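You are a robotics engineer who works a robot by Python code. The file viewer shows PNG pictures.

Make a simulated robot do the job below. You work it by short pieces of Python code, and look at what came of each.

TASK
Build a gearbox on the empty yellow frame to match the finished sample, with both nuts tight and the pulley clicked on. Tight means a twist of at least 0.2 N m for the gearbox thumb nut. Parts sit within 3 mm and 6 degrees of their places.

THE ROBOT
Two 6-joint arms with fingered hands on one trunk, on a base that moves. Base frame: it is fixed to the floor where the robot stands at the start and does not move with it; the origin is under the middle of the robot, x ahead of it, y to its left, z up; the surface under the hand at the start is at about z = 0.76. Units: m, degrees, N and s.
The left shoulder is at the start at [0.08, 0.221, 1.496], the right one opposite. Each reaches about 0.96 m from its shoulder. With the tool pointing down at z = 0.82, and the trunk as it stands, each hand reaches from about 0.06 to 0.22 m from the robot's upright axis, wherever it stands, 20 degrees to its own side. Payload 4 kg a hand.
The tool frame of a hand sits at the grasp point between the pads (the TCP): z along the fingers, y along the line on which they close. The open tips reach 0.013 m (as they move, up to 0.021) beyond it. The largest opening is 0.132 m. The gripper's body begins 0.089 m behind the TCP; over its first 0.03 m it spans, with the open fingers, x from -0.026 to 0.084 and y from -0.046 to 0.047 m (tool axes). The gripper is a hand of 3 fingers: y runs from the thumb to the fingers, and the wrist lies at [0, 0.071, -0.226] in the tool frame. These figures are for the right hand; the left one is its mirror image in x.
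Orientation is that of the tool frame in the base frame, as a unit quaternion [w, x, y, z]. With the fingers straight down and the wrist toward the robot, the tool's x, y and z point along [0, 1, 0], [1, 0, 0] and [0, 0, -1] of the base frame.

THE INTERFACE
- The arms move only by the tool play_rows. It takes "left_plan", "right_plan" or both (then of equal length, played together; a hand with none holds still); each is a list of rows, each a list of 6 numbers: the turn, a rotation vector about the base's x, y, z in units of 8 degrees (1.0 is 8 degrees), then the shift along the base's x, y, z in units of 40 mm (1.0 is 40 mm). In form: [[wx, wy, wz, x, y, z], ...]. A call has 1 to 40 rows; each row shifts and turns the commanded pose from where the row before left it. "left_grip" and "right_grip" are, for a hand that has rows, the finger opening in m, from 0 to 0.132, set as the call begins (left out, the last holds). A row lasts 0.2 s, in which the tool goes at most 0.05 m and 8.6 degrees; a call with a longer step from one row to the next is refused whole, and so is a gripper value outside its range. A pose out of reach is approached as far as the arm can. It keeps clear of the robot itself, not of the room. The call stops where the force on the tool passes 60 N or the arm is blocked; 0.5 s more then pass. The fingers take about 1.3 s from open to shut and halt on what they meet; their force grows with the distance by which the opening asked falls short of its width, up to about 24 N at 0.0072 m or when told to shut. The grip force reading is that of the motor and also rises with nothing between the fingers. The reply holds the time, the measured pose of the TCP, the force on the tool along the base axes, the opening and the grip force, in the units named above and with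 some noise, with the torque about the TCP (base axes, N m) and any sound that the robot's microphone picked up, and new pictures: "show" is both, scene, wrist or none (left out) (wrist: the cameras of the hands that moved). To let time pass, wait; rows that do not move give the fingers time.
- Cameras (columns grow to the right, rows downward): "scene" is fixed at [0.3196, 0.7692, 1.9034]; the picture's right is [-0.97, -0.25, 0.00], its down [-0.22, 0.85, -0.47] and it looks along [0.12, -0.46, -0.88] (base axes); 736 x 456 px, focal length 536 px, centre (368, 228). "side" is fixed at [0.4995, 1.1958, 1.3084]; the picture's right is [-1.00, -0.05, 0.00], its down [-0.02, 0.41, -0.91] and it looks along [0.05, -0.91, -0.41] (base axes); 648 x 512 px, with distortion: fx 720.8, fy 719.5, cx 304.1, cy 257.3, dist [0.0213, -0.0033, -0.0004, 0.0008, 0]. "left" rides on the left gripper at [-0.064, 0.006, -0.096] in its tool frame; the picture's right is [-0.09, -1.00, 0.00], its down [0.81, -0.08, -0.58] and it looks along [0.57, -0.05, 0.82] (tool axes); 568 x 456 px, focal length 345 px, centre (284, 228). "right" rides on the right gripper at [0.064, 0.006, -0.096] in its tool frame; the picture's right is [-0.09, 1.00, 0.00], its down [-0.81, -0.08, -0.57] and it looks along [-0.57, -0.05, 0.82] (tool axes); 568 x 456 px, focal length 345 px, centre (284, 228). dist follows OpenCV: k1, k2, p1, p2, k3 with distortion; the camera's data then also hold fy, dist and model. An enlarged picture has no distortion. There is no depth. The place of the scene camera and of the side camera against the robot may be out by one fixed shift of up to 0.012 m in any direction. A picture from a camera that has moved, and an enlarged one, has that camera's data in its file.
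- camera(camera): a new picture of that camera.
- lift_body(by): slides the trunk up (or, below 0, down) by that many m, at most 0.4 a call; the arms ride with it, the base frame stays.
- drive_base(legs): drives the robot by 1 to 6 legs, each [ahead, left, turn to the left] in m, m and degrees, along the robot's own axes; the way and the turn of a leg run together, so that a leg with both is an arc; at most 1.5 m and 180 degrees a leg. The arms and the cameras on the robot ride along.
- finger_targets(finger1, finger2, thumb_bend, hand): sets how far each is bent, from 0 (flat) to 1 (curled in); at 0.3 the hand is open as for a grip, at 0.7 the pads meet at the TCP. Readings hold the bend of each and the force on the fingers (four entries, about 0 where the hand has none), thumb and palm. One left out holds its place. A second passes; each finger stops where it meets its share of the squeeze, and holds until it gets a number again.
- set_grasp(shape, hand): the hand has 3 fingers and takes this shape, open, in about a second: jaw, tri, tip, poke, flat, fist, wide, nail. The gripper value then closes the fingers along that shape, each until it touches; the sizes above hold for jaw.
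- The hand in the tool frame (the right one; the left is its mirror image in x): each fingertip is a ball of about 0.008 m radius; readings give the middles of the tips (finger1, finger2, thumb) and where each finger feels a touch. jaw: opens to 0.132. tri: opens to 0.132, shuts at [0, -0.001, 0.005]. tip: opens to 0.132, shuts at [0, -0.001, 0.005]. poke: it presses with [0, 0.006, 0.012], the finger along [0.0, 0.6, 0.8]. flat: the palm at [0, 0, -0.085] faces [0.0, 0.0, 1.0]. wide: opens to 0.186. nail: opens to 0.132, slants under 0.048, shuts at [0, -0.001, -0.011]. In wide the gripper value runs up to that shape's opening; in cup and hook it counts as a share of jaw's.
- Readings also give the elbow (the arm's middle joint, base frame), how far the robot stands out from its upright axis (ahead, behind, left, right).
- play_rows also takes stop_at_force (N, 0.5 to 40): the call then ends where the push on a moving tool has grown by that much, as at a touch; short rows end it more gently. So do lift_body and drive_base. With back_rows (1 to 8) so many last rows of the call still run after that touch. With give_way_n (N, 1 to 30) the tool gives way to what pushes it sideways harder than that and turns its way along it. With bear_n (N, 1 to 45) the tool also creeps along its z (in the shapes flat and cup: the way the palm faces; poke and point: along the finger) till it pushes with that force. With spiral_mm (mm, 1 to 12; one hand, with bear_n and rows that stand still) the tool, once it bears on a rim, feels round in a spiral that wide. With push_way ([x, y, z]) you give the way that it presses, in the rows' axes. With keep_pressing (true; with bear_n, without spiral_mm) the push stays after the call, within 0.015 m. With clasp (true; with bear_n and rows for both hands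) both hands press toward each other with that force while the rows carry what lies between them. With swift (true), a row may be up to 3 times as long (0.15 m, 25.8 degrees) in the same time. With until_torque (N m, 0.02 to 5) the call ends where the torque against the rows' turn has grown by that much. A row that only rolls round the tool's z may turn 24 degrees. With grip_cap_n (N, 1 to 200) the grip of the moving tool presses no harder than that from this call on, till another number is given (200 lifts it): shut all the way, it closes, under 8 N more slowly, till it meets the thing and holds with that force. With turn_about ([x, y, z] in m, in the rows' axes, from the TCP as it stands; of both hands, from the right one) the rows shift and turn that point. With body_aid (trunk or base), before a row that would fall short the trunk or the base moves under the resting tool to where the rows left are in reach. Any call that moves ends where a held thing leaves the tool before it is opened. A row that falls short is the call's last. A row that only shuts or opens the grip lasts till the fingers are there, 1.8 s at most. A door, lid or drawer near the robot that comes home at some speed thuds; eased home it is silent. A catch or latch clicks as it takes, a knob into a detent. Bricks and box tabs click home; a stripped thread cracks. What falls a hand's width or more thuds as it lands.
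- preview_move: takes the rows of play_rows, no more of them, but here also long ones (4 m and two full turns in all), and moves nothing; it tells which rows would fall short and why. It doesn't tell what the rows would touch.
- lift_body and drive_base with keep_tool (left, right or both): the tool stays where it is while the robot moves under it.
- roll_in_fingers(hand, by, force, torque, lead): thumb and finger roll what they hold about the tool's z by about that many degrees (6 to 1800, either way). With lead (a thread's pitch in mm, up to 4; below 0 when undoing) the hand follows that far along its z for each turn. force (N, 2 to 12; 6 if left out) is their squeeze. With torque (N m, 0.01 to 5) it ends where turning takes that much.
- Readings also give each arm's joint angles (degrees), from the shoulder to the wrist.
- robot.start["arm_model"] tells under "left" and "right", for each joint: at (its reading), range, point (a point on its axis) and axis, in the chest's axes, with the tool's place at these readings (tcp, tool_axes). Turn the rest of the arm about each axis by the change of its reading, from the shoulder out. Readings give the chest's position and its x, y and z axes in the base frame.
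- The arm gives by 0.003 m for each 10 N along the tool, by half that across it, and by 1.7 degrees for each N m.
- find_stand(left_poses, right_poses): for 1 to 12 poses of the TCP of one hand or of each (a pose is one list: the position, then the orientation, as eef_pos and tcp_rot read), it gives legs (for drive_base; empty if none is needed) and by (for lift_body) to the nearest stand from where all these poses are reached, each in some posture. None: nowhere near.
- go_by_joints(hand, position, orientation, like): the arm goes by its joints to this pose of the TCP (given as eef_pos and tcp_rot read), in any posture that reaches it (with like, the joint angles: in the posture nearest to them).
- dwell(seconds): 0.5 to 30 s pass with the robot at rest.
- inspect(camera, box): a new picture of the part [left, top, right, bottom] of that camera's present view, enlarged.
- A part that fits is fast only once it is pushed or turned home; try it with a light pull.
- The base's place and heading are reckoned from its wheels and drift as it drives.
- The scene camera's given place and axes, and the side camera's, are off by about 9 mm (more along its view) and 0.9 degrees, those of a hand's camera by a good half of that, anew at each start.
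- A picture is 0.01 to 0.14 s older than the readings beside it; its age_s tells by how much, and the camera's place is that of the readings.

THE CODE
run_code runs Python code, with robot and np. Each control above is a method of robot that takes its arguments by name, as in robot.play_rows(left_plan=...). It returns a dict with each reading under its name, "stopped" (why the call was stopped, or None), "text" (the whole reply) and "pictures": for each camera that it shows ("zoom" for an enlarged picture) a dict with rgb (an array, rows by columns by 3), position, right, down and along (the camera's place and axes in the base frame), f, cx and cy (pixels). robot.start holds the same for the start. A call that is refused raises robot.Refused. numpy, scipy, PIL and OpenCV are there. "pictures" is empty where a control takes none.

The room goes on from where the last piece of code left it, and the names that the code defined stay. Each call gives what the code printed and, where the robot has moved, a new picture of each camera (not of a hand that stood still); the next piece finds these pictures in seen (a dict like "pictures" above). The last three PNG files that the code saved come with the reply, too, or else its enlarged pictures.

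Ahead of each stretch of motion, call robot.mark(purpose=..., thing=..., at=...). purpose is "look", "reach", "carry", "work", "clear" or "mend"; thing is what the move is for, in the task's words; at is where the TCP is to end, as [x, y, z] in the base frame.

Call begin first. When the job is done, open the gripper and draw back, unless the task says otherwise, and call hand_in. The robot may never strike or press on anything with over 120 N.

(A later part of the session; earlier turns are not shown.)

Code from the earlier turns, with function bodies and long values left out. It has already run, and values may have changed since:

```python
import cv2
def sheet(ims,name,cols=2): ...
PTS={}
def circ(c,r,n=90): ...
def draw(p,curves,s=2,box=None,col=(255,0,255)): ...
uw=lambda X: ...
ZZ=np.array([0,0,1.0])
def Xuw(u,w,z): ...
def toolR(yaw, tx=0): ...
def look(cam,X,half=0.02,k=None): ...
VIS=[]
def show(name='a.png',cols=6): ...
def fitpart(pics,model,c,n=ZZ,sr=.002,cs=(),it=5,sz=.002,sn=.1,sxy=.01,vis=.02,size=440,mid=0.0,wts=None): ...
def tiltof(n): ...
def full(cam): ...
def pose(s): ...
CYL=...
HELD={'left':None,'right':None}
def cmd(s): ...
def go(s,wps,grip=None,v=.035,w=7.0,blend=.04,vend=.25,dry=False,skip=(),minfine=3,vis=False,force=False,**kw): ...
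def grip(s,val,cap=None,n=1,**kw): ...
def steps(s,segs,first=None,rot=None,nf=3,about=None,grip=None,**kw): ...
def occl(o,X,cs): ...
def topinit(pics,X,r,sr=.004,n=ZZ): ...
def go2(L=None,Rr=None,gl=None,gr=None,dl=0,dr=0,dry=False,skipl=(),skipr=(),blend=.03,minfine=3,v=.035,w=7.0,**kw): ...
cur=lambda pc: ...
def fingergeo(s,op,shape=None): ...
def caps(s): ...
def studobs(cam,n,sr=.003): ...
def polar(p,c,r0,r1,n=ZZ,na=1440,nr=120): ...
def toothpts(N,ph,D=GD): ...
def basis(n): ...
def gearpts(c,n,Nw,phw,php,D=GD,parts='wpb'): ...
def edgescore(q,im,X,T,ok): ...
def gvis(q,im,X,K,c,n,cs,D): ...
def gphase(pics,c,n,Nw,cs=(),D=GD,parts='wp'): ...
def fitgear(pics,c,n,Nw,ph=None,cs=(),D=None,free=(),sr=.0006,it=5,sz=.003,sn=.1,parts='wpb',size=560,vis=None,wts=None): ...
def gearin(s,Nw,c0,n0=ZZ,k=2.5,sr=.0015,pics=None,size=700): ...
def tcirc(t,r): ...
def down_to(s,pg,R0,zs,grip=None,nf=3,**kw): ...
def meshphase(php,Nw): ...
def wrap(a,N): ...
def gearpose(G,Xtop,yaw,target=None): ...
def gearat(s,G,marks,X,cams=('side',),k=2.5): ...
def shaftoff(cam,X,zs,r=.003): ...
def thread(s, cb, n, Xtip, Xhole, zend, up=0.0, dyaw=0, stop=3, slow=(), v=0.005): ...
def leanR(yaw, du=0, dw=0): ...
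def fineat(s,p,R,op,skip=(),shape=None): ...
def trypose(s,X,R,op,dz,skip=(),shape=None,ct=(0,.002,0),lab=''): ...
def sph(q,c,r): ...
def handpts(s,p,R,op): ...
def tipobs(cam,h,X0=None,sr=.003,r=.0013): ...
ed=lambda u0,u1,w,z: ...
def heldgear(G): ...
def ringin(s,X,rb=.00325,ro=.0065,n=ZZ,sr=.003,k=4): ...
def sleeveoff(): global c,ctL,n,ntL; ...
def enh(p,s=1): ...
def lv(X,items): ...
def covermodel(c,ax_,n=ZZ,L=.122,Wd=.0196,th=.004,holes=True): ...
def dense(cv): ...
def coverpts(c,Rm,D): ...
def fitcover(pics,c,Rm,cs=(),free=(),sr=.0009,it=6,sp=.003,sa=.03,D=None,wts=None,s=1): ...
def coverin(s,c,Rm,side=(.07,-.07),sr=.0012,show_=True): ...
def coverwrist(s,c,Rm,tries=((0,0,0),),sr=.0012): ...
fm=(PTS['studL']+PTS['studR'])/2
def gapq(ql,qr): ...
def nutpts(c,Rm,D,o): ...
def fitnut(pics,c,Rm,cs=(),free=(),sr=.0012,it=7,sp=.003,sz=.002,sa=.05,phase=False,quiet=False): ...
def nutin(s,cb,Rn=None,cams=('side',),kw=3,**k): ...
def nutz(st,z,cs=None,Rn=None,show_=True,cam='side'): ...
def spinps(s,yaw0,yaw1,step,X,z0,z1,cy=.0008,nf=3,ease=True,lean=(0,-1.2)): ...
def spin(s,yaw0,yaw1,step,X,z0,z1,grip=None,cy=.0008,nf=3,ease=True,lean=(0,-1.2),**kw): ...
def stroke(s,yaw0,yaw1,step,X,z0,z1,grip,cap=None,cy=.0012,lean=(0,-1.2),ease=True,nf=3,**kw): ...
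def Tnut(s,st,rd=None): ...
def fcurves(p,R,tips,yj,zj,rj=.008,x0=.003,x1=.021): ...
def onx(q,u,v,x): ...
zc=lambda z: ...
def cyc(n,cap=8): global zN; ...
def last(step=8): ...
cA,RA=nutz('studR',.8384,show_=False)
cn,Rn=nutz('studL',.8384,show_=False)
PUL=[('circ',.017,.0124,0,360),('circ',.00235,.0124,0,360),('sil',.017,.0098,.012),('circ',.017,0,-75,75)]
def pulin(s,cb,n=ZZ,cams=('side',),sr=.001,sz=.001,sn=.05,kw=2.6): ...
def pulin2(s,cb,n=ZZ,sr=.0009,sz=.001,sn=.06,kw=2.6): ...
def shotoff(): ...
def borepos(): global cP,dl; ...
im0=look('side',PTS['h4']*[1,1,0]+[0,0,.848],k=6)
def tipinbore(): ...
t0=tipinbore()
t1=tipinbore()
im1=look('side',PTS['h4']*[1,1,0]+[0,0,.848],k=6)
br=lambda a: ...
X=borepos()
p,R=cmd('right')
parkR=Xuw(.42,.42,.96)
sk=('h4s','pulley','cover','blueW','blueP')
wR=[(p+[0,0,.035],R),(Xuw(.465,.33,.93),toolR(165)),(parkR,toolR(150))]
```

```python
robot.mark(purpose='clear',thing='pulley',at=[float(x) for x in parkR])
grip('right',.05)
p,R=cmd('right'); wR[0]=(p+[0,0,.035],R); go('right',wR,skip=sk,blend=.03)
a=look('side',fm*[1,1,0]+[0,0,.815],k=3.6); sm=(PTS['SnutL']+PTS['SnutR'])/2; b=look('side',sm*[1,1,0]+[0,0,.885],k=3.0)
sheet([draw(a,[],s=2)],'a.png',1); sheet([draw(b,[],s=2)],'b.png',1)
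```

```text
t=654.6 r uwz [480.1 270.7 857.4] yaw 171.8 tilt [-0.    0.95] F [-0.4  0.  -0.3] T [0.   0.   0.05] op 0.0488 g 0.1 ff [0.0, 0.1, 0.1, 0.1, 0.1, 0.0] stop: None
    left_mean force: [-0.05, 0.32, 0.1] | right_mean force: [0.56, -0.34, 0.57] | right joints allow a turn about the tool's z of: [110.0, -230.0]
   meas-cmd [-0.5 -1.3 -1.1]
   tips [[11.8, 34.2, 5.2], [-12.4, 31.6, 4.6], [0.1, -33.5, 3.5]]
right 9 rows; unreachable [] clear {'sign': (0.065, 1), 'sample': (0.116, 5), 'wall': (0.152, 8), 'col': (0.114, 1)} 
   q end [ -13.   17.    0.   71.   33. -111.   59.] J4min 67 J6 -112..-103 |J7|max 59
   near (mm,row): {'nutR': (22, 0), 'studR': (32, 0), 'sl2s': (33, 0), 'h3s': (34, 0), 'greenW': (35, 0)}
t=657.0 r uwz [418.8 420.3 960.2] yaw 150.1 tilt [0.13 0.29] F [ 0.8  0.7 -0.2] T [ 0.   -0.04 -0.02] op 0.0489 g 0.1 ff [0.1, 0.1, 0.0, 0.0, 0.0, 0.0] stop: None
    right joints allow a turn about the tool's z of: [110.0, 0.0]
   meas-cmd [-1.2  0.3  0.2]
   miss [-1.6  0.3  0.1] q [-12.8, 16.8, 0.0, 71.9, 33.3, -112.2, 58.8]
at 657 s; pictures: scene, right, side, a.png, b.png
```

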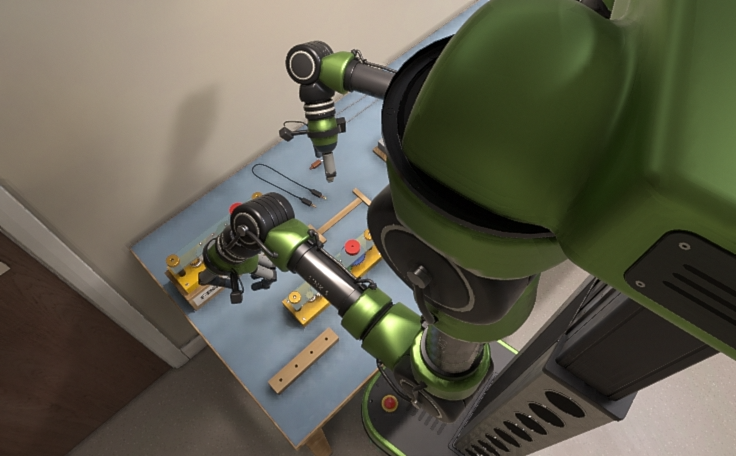

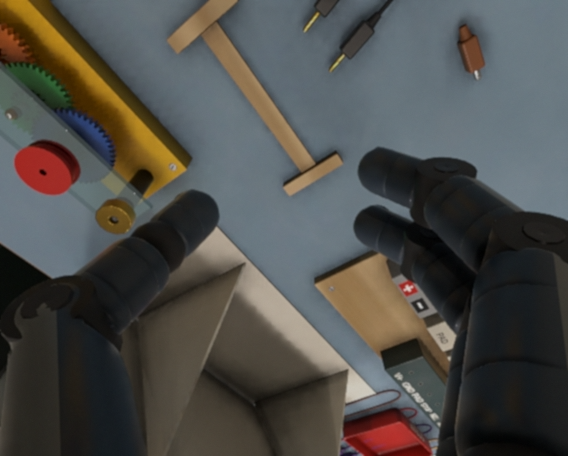

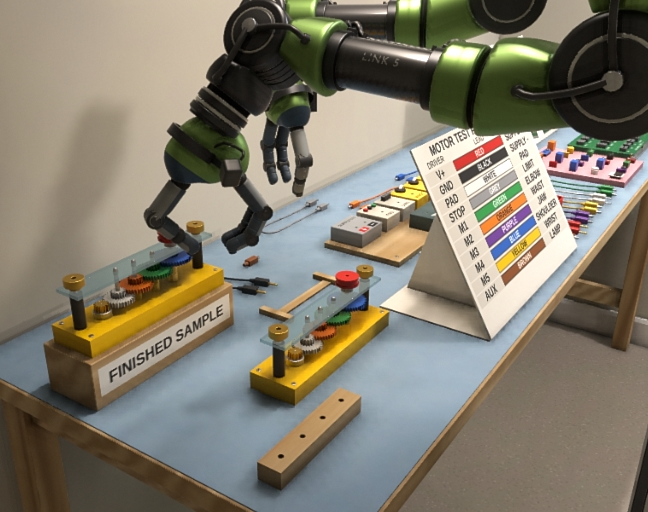

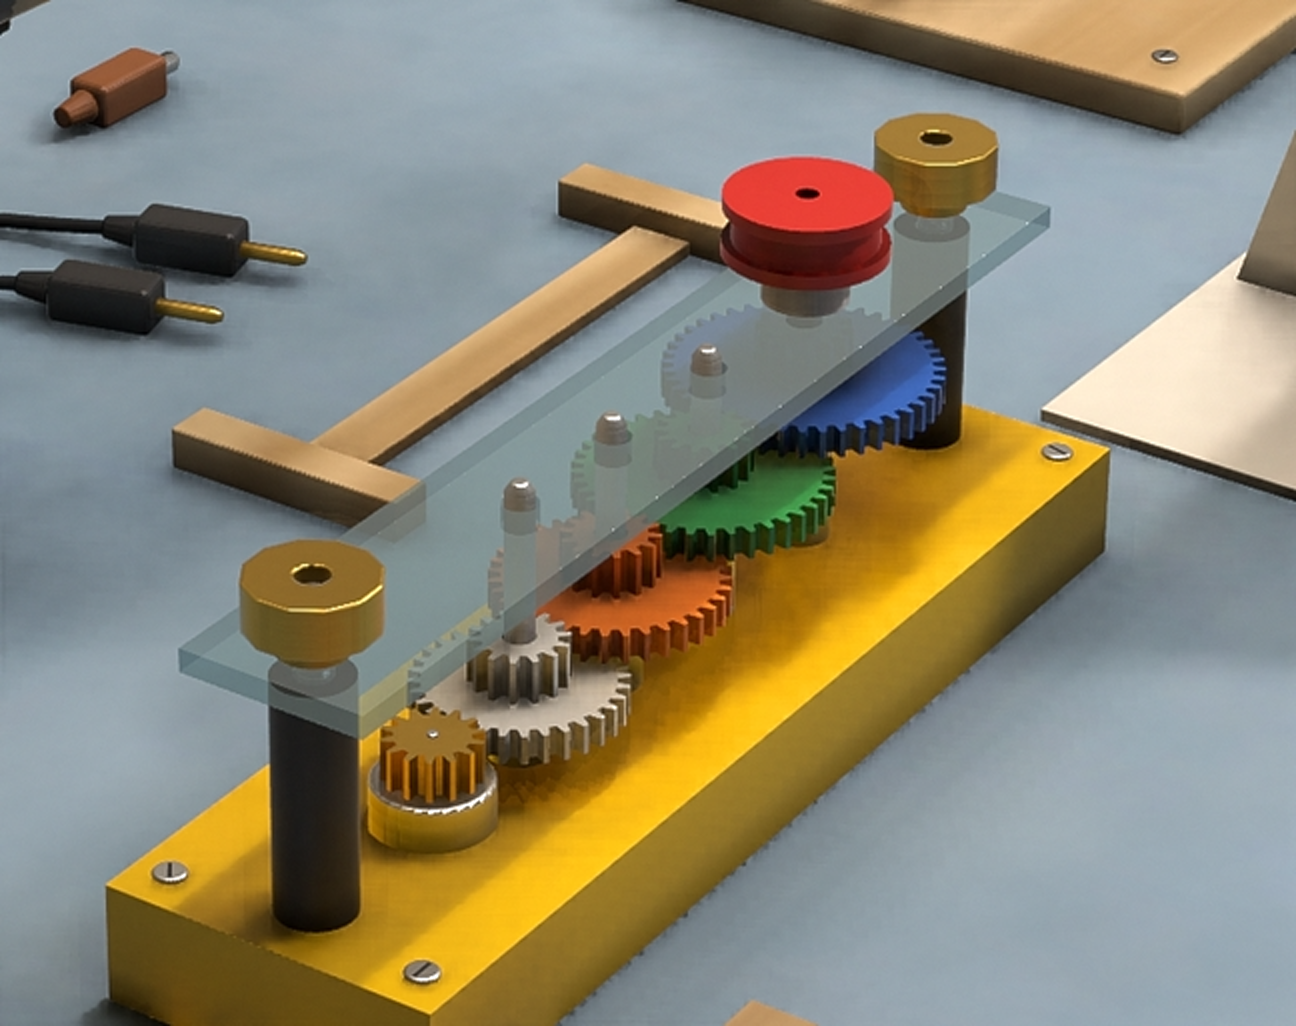

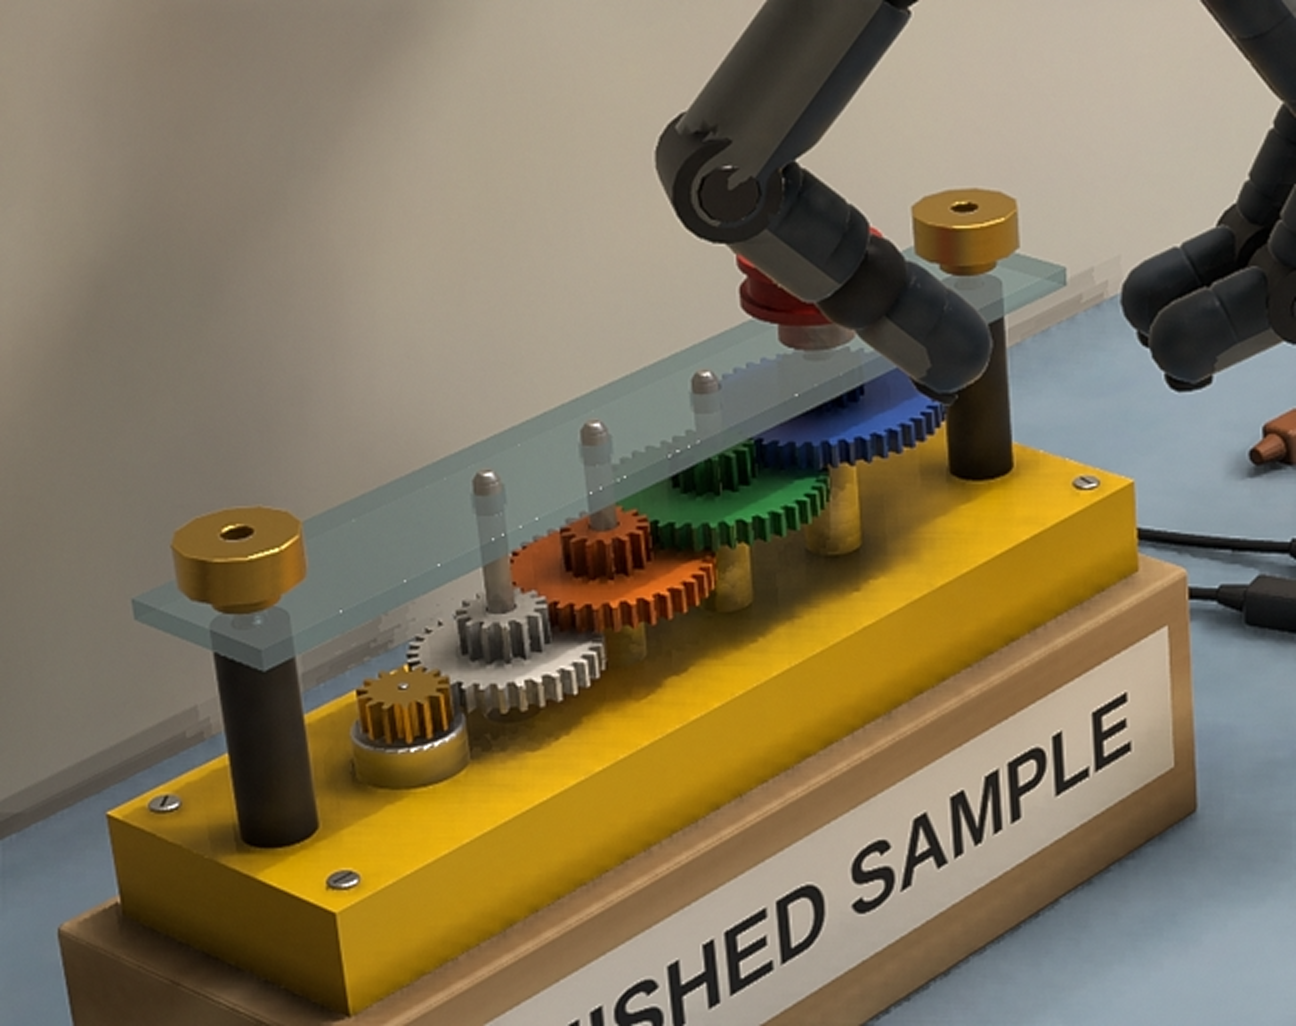

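```python
for st in('studL','studR'): nutz(st,.8384,show_=False,cs=[])
pics=[look('side',PTS['h4']*[1,1,0]+[0,0,.855],k=6),look('right',PTS['h4']*[1,1,0]+[0,0,.855],k=5)]
c_,n_=fitpart(pics[:1],PUL,PTS['h4']*[1,1,0]+[0,0,.8482],ZZ,sr=.001,vis=.028,mid=.007,size=560,sxy=.0005,sn=.05); print('pulley bottom vs h4',(uw(c_-PTS['h4'])*1e3).round(2),'tilt',tiltof(n_)); show('a.png',3)
s0=robot.start['pictures']['side']['rgb']; s1=full('side')['rgb']; sheet([s0,s1],'b.png',2)
```

```text
nut bottom [647.73 273.04 838.42] tilt [-0.15 -0.14] phase 15.4 [0.04] 102 {}
nut bottom [429.73 273.57 838.3 ] tilt [-0.02 -0.04] phase 17.5 [0.04] 95 {}
pulley bottom vs h4 [ 7.21 -4.59 68.27] tilt [-0.4   0.12]
at 657 s; pictures: a.png, b.png
```

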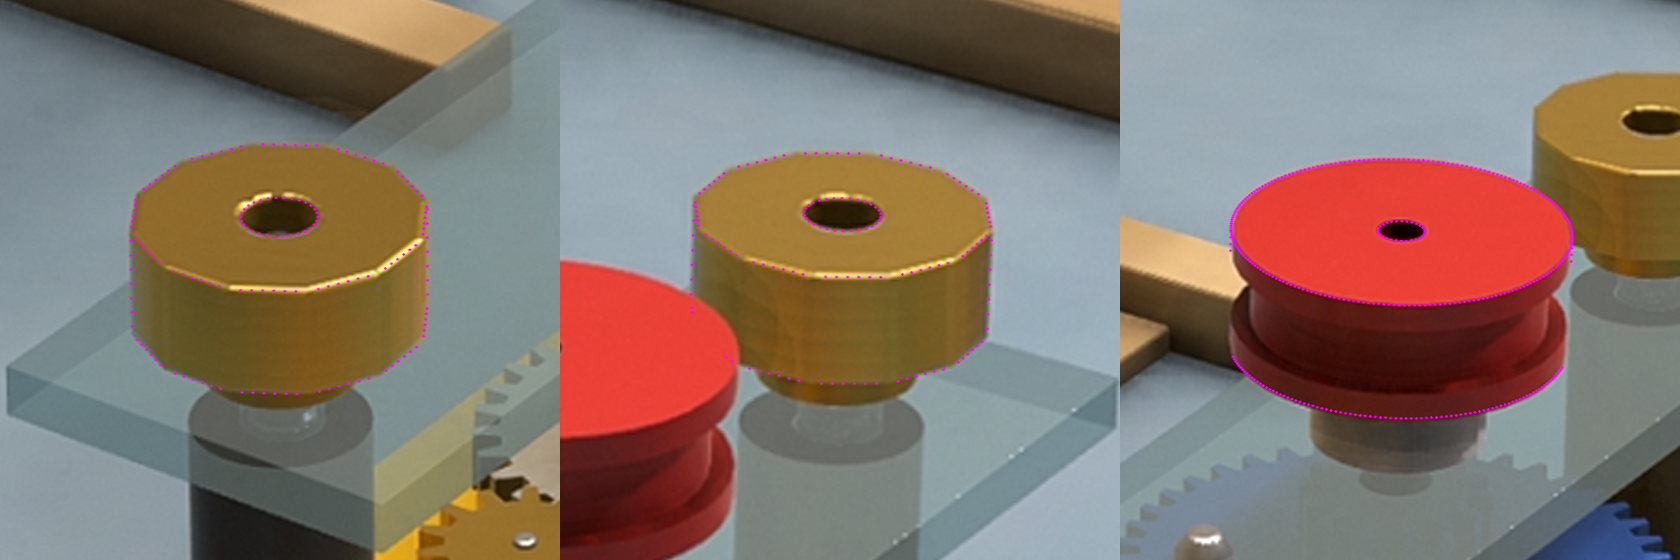

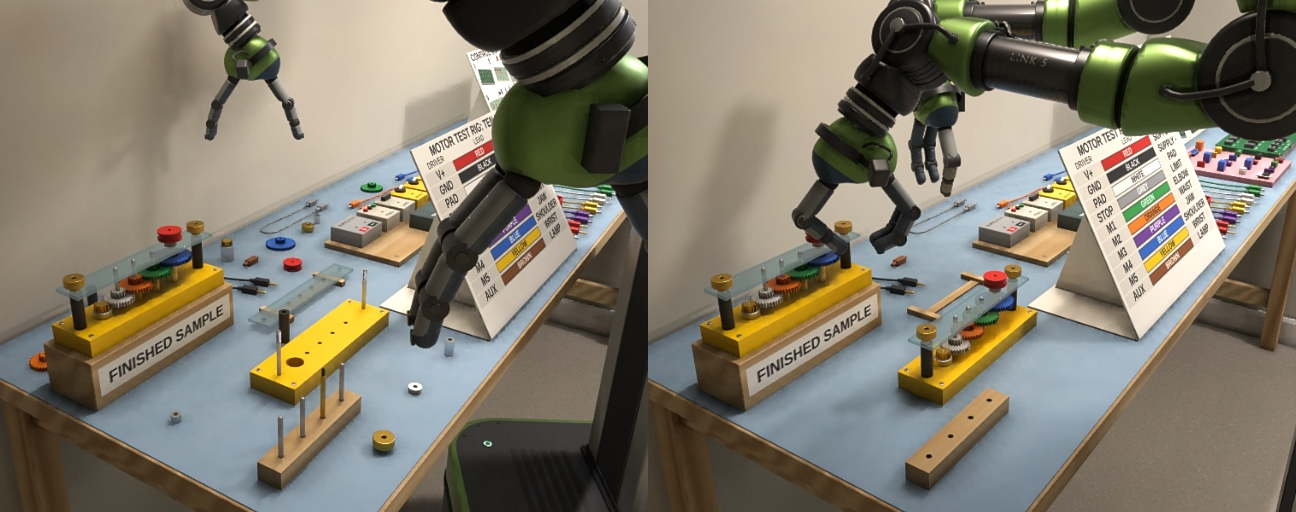

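```python
top=PTS['h4']*[1,1,0]+[0,0,.8605]; pics=[look('side',top,k=6),look('right',top,k=5),look('scene',top,k=6)]
X=topinit(pics[:2],top,.00235,.004,n=ZZ); print('pulley top vs h4',(uw(X-PTS['h4'])*1e3).round(2)); VIS.clear()
for s,st,R_ in(('left','studL',Rn),('right','studR',RA)):
    fitnut([look(s,PTS[st]*[1,1,0]+[0,0,.847],k=5)],PTS[st]*[1,1,0]+[0,0,.83835],R_,cs=caps(s),sz=.0001,sa=.003,sr=.002)
show('b.png',2)
a=look('side',fm*[1,1,0]+[0,0,.818],k=5); cv=[circ(CYL[k][0],CYL[k][1]) for k in('whiteW','whiteP','orangeW','orangeP','greenW','blueW','motor')]+[circ(PTS['h4']*[1,1,0]+[0,0,.8379],.009),circ(top,.017)]
sheet([draw(a,cv,s=2)],'a.png',1)
```

```text
bore side r 2.29 0.033 0.99
   bore right r 2.35 0.025 1.0
   tri [0.0005, 0.0005]
pulley top vs h4 [-1.33 -0.06 76.45]
nut bottom [648.14 273.39 838.35] tilt [-1.55  0.67] phase 15.1 [0.07] 78 {}
nut bottom [428.11 273.27 838.35] tilt [-0.05 -0.09] phase 17.3 [0.06] 60 {}
at 657 s; pictures: b.png, a.png
```

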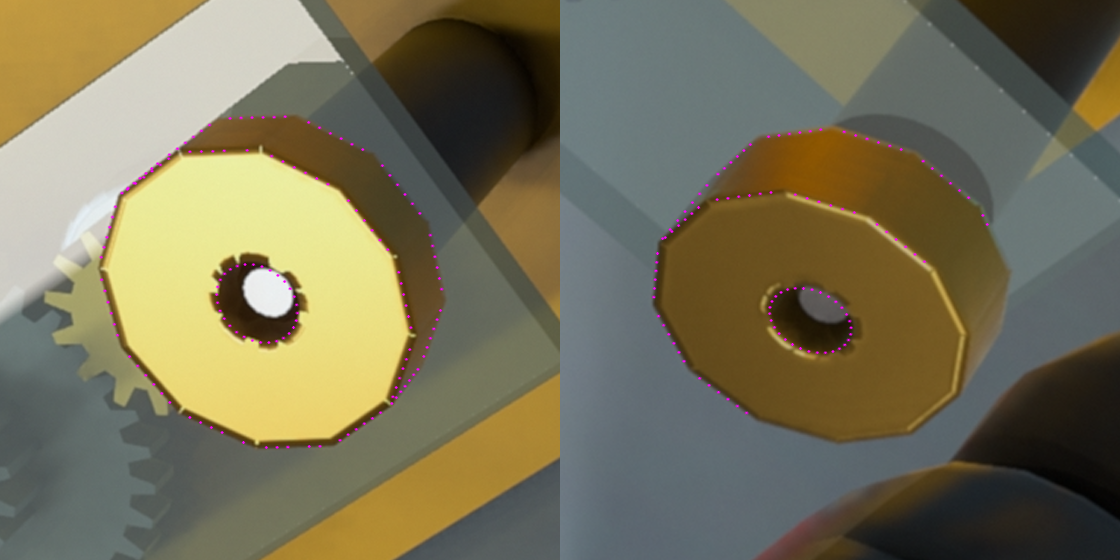

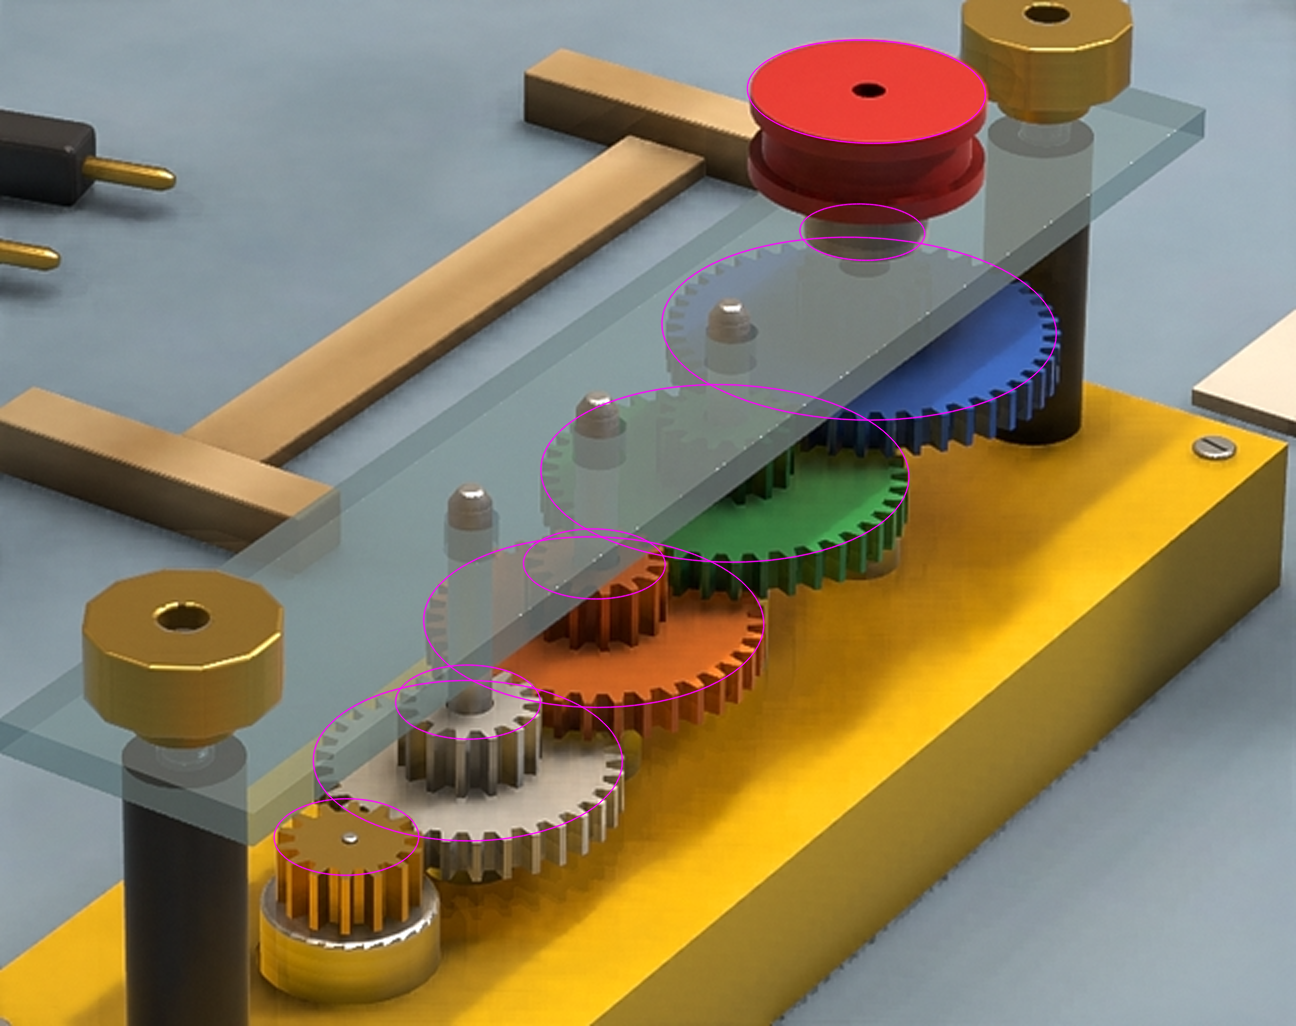

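Request:
hand_in()

```text
Handed in.
```

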